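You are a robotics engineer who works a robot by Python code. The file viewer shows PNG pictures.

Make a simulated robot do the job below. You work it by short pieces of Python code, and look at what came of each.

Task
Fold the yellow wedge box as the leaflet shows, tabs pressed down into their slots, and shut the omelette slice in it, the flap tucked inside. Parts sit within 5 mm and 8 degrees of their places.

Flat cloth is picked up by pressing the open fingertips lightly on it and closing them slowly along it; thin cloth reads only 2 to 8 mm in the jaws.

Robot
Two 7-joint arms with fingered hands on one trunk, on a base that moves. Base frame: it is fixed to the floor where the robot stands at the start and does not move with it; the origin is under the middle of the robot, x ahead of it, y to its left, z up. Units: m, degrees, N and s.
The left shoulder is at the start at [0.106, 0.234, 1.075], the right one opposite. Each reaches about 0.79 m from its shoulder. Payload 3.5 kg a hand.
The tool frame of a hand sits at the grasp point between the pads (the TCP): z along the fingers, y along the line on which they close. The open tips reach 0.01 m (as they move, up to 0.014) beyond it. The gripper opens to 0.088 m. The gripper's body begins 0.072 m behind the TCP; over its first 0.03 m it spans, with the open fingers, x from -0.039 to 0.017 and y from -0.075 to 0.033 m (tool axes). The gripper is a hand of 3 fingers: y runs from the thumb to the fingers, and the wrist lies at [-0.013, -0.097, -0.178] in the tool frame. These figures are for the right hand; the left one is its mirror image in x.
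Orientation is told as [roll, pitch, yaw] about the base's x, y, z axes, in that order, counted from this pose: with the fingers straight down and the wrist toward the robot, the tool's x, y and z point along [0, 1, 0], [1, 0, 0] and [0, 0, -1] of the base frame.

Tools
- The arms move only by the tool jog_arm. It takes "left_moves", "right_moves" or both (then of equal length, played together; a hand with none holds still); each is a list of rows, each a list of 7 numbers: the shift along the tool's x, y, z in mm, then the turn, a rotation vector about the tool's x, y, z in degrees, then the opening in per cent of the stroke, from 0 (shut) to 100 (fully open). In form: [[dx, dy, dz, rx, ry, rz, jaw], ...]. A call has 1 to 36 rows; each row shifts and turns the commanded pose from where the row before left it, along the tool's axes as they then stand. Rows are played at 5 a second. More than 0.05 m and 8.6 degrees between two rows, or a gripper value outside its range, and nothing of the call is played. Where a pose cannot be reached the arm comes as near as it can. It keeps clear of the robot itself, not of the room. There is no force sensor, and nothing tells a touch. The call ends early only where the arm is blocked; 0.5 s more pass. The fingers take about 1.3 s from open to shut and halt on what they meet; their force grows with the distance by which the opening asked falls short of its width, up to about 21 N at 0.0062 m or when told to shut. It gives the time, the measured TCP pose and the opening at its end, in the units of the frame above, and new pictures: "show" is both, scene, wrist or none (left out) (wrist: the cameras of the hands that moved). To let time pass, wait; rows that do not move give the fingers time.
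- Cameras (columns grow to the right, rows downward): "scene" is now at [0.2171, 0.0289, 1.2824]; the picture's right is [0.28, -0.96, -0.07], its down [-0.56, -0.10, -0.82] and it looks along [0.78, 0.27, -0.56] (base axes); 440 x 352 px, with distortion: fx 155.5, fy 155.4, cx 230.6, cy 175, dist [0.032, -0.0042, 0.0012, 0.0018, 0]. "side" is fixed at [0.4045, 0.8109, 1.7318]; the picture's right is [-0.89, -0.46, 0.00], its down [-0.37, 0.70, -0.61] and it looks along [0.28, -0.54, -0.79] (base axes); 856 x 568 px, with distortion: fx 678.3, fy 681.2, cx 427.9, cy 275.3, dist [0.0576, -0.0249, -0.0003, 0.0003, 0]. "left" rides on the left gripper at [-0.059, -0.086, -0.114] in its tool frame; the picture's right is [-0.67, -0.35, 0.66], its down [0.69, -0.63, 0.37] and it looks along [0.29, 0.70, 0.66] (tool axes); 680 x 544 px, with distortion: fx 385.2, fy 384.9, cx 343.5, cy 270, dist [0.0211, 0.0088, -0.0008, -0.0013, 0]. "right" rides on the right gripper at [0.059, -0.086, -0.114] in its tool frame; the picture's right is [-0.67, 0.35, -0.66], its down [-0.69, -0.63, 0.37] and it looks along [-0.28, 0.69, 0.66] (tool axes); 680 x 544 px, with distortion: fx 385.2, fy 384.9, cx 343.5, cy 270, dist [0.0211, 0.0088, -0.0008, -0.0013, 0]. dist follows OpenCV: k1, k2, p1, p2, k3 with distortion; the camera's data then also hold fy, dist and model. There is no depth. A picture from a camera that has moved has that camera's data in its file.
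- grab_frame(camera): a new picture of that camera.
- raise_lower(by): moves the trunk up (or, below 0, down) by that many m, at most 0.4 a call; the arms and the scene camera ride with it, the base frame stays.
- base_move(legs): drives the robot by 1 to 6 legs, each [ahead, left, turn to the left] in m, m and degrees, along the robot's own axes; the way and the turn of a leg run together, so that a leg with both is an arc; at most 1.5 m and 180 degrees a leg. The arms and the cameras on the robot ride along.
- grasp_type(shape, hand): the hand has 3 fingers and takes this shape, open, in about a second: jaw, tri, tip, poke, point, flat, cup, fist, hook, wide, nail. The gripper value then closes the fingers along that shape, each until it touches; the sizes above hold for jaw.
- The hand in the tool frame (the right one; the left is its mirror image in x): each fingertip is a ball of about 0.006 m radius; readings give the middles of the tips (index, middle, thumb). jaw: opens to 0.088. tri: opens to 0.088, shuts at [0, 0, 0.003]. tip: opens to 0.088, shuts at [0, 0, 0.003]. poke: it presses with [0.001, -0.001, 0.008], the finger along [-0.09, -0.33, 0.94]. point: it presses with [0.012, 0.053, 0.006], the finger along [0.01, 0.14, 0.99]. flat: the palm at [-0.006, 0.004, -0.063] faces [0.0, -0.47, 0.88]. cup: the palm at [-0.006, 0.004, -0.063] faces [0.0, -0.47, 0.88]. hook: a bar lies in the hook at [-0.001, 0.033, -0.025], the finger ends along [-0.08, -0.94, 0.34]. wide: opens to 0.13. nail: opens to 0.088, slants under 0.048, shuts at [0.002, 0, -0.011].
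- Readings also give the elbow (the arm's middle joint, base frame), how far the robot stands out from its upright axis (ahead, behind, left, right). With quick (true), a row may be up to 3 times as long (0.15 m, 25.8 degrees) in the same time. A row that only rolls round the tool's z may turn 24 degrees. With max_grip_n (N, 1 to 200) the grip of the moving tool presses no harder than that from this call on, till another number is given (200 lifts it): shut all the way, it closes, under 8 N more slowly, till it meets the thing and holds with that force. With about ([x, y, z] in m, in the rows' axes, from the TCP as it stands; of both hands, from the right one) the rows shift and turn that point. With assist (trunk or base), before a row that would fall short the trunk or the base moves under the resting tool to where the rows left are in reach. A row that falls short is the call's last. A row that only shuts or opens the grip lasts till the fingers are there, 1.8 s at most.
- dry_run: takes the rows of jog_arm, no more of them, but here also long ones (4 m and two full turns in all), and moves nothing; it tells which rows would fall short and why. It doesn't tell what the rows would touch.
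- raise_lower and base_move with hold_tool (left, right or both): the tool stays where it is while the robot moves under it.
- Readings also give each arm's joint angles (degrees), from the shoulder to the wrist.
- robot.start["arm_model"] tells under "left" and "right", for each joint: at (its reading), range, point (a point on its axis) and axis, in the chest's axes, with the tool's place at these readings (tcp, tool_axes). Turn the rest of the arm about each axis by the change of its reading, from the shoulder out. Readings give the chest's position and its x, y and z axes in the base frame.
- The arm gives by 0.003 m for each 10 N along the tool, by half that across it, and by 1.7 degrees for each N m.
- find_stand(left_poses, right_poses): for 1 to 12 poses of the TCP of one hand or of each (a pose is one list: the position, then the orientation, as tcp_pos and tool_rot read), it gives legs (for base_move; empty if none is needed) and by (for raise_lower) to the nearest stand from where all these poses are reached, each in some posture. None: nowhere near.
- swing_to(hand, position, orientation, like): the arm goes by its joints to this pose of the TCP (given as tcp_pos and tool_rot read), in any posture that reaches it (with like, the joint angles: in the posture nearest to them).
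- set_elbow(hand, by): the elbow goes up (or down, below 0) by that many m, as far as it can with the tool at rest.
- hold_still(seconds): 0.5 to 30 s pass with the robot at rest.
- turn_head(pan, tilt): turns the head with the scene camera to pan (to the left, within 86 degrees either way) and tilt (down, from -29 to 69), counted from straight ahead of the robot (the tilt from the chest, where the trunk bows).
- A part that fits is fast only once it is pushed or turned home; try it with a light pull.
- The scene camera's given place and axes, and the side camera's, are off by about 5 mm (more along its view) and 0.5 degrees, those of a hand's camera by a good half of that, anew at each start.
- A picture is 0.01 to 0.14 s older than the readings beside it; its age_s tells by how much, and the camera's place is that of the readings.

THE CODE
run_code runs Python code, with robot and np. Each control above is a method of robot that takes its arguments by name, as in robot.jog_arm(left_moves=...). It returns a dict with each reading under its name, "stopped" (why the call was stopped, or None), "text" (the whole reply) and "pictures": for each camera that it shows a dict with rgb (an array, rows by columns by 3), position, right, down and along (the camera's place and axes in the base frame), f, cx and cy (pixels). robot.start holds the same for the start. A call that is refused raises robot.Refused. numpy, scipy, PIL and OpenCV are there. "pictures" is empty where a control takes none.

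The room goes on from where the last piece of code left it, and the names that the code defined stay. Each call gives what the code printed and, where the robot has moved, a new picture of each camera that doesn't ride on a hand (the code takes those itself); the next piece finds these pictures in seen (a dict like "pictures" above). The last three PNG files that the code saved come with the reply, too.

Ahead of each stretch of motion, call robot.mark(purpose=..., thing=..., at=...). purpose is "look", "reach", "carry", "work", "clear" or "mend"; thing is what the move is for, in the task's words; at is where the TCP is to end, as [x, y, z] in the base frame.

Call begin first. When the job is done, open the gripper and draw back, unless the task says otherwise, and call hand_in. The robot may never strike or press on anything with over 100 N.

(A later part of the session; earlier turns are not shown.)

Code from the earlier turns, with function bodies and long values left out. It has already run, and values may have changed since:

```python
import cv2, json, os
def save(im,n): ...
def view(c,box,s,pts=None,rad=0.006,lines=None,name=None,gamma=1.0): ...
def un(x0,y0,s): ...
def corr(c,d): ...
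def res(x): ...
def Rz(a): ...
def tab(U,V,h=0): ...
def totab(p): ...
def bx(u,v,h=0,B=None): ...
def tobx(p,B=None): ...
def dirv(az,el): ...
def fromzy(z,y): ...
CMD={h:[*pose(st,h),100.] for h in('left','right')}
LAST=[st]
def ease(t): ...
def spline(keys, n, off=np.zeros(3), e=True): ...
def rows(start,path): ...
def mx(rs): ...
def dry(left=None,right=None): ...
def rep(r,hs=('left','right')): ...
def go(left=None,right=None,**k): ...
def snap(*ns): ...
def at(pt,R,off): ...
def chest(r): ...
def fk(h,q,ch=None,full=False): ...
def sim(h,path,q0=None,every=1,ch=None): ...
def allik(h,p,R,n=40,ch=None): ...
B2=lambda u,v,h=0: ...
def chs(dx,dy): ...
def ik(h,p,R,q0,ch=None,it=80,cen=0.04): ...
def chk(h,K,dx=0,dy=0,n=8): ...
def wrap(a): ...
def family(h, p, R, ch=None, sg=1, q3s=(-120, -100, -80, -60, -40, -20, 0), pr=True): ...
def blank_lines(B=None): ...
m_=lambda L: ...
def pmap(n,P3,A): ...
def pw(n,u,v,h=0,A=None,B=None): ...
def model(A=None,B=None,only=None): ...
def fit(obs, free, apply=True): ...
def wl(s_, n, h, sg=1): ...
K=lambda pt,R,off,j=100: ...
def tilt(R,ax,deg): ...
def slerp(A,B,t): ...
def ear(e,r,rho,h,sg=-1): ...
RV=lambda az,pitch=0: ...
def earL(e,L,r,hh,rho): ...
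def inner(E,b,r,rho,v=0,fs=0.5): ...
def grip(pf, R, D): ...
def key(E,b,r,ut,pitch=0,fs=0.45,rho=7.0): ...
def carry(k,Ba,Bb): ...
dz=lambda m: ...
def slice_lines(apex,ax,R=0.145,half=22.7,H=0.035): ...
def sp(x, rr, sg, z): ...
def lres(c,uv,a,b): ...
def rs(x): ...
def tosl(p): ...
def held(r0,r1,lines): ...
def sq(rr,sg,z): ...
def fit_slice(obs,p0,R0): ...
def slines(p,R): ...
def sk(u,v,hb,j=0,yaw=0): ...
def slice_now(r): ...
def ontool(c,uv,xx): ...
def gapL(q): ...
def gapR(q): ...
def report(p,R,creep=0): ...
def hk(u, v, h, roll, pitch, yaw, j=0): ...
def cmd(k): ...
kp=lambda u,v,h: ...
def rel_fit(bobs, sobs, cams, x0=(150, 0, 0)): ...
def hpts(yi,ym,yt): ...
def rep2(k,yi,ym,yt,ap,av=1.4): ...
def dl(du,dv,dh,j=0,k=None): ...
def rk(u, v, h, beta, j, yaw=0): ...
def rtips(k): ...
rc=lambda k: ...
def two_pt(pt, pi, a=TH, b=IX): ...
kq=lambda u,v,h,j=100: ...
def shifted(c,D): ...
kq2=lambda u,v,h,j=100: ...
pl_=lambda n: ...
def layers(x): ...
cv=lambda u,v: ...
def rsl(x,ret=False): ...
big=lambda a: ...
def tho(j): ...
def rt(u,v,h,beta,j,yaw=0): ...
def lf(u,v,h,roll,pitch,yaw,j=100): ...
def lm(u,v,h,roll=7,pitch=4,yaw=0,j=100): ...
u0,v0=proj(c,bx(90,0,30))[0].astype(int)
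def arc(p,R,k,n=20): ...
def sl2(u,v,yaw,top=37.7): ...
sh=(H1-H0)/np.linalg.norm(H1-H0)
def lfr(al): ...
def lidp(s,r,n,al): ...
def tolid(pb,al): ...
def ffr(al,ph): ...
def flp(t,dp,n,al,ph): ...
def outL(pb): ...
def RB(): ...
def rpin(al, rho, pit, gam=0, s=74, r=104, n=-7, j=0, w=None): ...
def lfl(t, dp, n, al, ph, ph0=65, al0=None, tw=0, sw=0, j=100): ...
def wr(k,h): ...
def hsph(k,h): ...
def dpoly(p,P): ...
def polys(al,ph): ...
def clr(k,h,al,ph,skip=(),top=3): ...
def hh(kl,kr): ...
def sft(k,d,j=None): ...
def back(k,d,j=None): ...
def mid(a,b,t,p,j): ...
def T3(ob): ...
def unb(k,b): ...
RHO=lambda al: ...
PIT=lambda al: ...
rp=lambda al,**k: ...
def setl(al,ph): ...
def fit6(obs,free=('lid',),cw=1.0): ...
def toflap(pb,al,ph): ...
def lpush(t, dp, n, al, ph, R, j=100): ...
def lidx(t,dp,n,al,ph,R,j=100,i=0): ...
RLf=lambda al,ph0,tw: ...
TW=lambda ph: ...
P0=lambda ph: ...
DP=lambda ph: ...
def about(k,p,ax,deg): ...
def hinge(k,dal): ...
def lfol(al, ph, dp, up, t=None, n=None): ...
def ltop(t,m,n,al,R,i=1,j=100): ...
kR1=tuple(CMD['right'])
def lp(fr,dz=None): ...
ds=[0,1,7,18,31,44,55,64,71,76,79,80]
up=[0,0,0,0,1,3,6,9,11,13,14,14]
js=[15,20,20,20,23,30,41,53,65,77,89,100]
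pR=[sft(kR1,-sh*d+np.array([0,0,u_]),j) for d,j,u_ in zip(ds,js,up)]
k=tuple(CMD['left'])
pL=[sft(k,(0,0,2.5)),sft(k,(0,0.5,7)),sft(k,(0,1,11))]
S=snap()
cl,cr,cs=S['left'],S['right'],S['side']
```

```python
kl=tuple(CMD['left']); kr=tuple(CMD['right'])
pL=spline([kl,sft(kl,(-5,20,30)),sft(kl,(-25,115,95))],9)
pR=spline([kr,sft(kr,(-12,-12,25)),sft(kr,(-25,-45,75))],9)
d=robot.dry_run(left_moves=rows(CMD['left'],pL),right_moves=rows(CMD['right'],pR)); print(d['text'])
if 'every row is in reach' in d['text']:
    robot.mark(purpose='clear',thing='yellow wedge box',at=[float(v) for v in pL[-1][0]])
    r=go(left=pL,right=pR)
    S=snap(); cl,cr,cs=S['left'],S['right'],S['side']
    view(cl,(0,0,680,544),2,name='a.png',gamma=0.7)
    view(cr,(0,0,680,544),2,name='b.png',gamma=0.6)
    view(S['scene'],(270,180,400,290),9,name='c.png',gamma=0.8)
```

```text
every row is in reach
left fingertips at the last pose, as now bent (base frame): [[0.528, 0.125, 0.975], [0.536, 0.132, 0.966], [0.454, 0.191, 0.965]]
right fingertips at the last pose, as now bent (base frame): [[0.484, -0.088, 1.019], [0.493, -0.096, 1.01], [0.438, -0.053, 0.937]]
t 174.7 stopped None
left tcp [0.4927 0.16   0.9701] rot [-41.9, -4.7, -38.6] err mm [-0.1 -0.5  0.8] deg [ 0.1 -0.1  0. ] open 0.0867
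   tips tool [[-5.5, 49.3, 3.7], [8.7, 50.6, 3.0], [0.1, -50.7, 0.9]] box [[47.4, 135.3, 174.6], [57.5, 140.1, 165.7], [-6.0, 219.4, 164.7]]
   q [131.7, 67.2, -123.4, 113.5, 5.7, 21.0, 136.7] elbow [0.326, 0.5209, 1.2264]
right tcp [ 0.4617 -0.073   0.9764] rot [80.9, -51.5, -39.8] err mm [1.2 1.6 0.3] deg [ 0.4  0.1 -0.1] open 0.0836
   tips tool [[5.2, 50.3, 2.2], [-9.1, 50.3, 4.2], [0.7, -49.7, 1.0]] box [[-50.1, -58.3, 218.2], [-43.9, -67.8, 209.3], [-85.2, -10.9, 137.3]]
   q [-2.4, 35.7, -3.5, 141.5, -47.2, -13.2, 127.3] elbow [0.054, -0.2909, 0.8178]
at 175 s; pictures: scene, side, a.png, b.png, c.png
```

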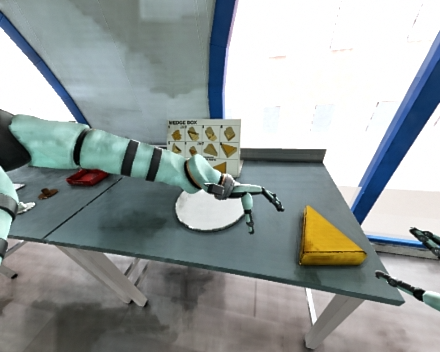

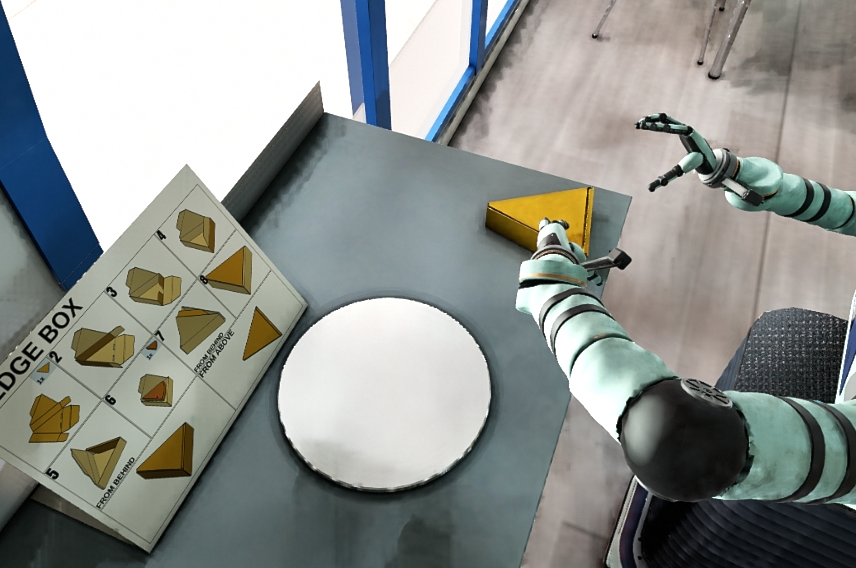

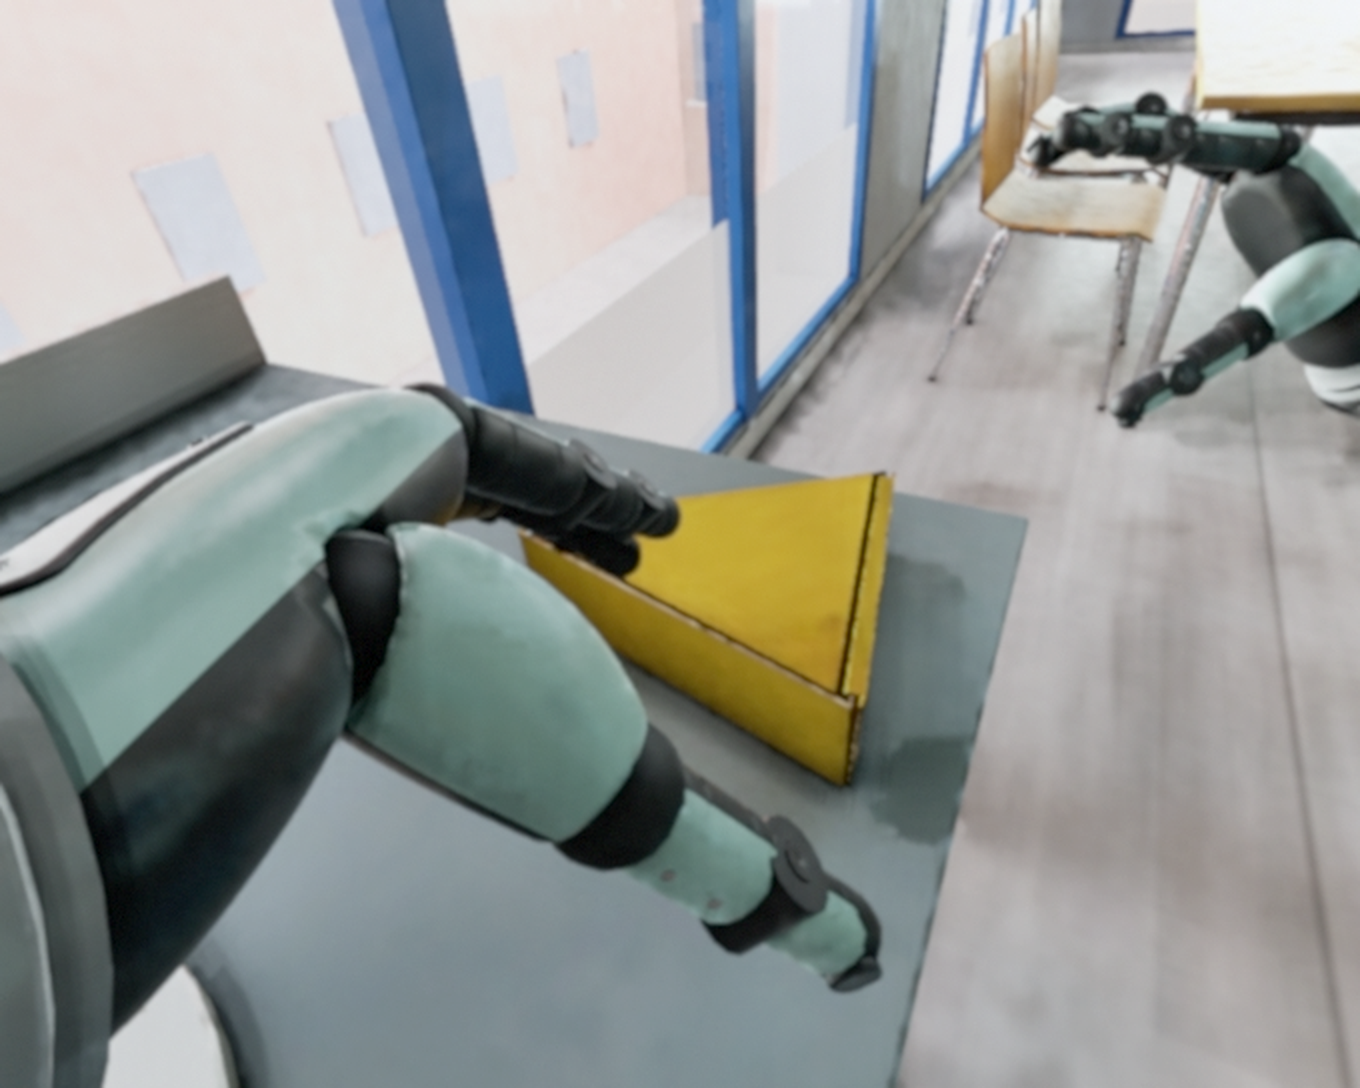

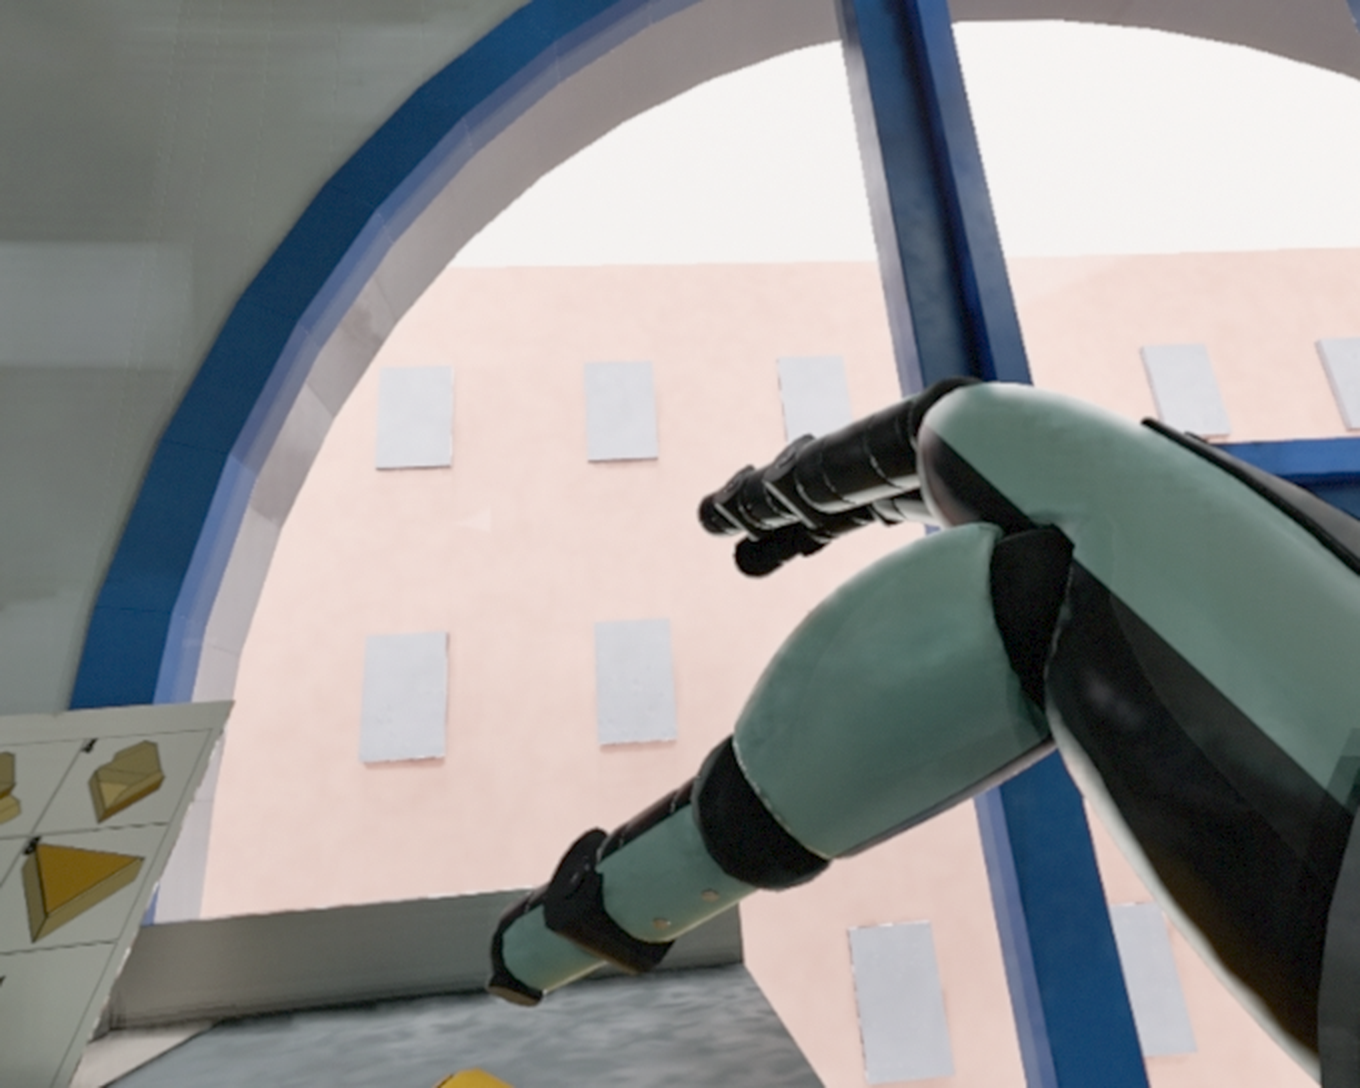

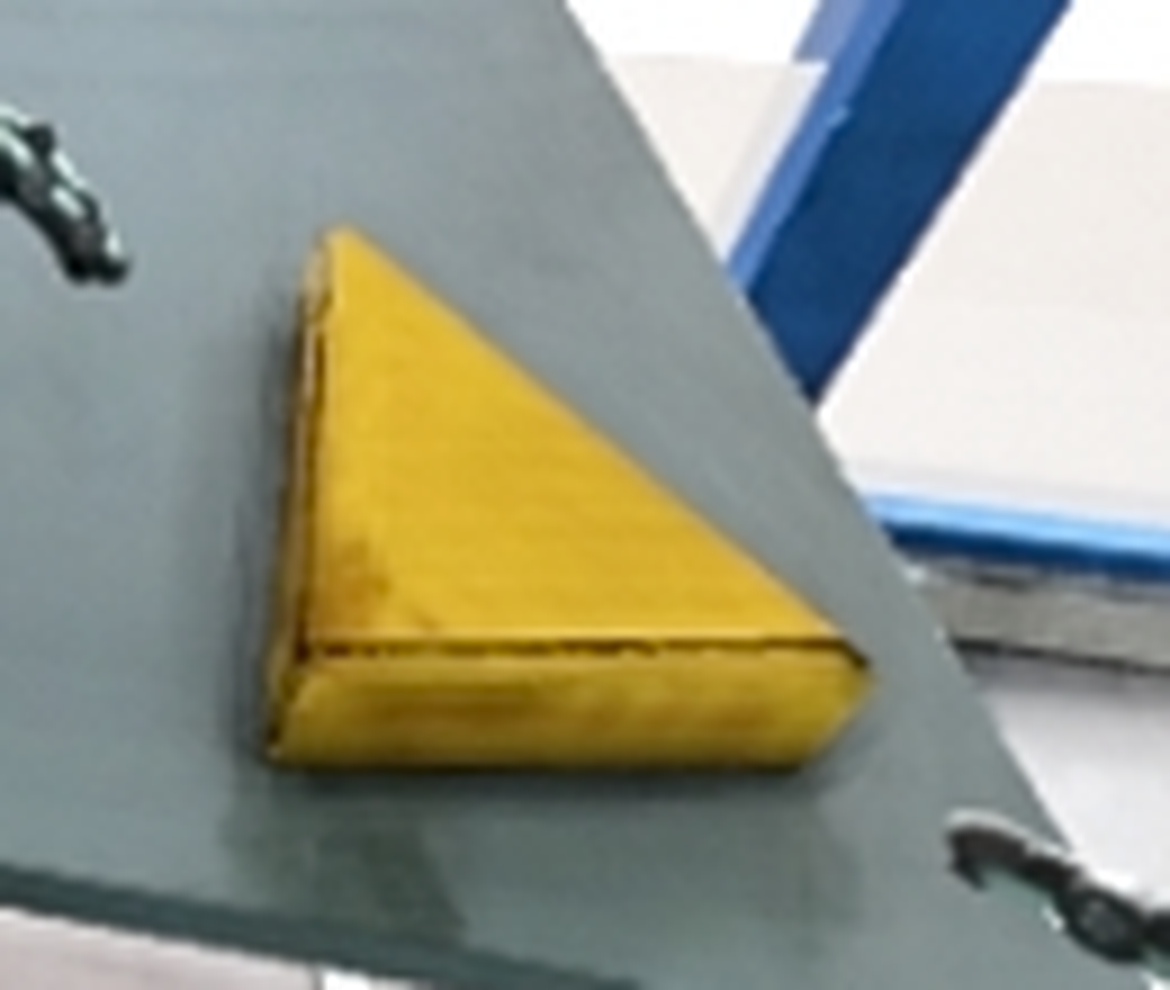

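```python
S1=S
robot.mark(purpose='look',thing='yellow wedge box',at=[float(v) for v in CMD['left'][0]])
r=robot.hold_still(seconds=3); LAST.append(r)
S=snap()
a=view(S1['left'],(340,220,470,400),5,gamma=0.7); b=view(S['left'],(340,220,470,400),5,gamma=0.7)
save(np.hstack([a,b]),'a.png')
d=np.abs(cv2.GaussianBlur(S1['left']['rgb'].astype(float),(0,0),1)-cv2.GaussianBlur(S['left']['rgb'].astype(float),(0,0),1)).mean(2)[230:395,345:450]; print(d.mean(),d.max())
a=view(S1['side'],(475,175,605,285),5); b=view(S['side'],(475,175,605,285),5); save(np.hstack([a,b]),'b.png')
```

```text
0.6803646168406672 12.578542384103683
at 178 s; pictures: scene, side, a.png, b.png
```

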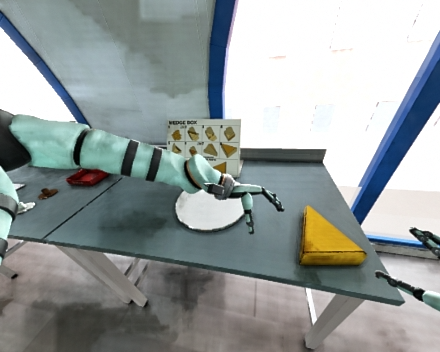

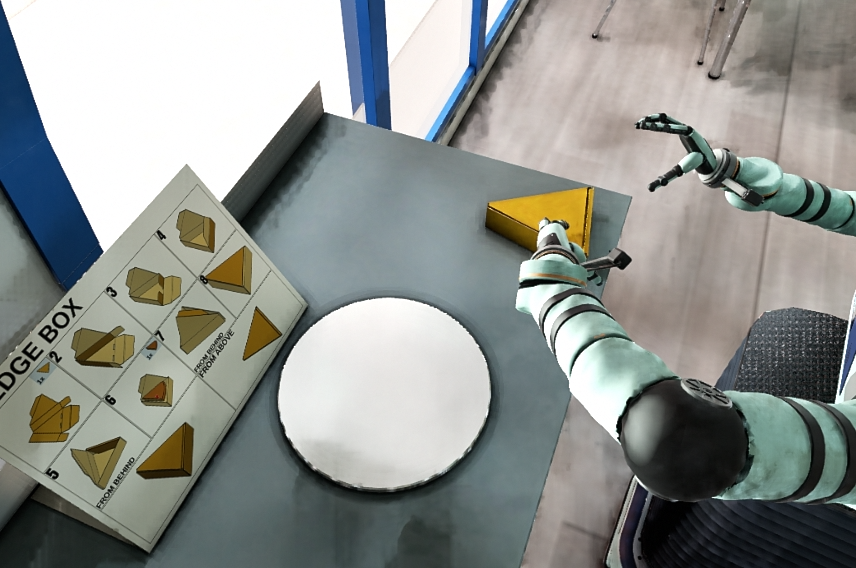

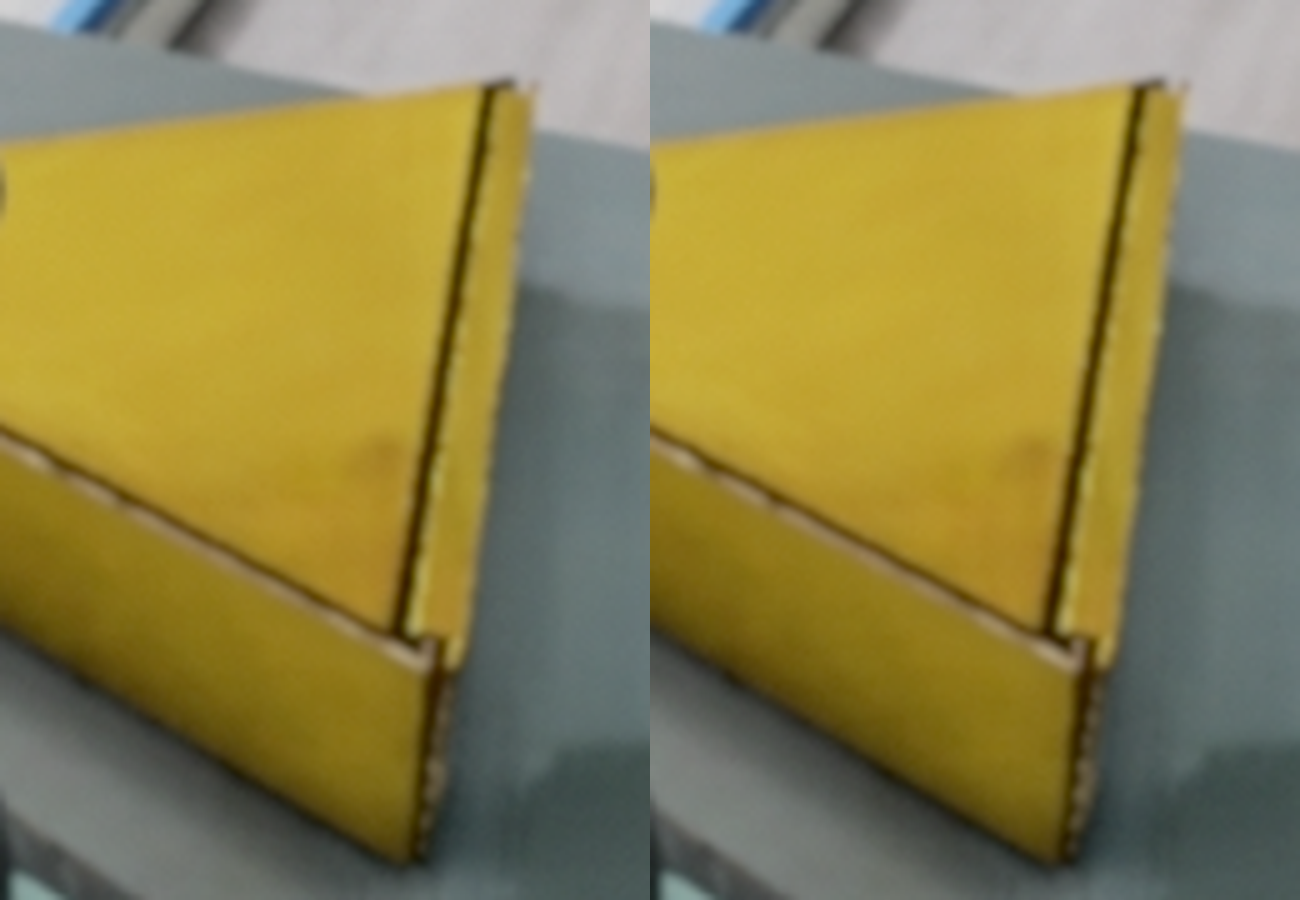

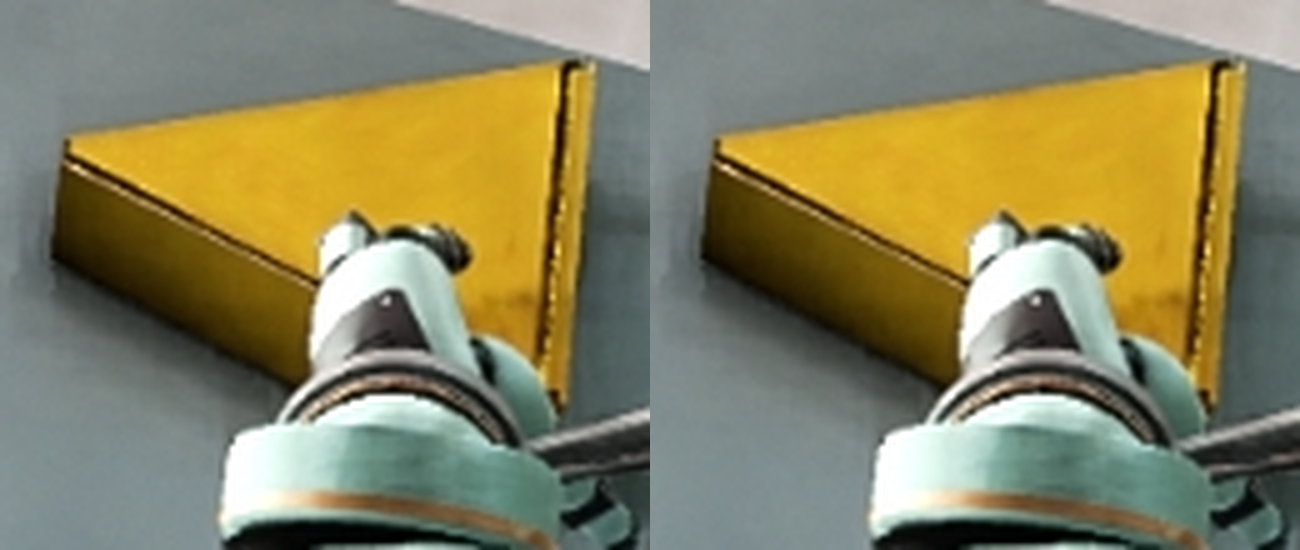

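Request:
hand_in()

```text
Handed in.
```

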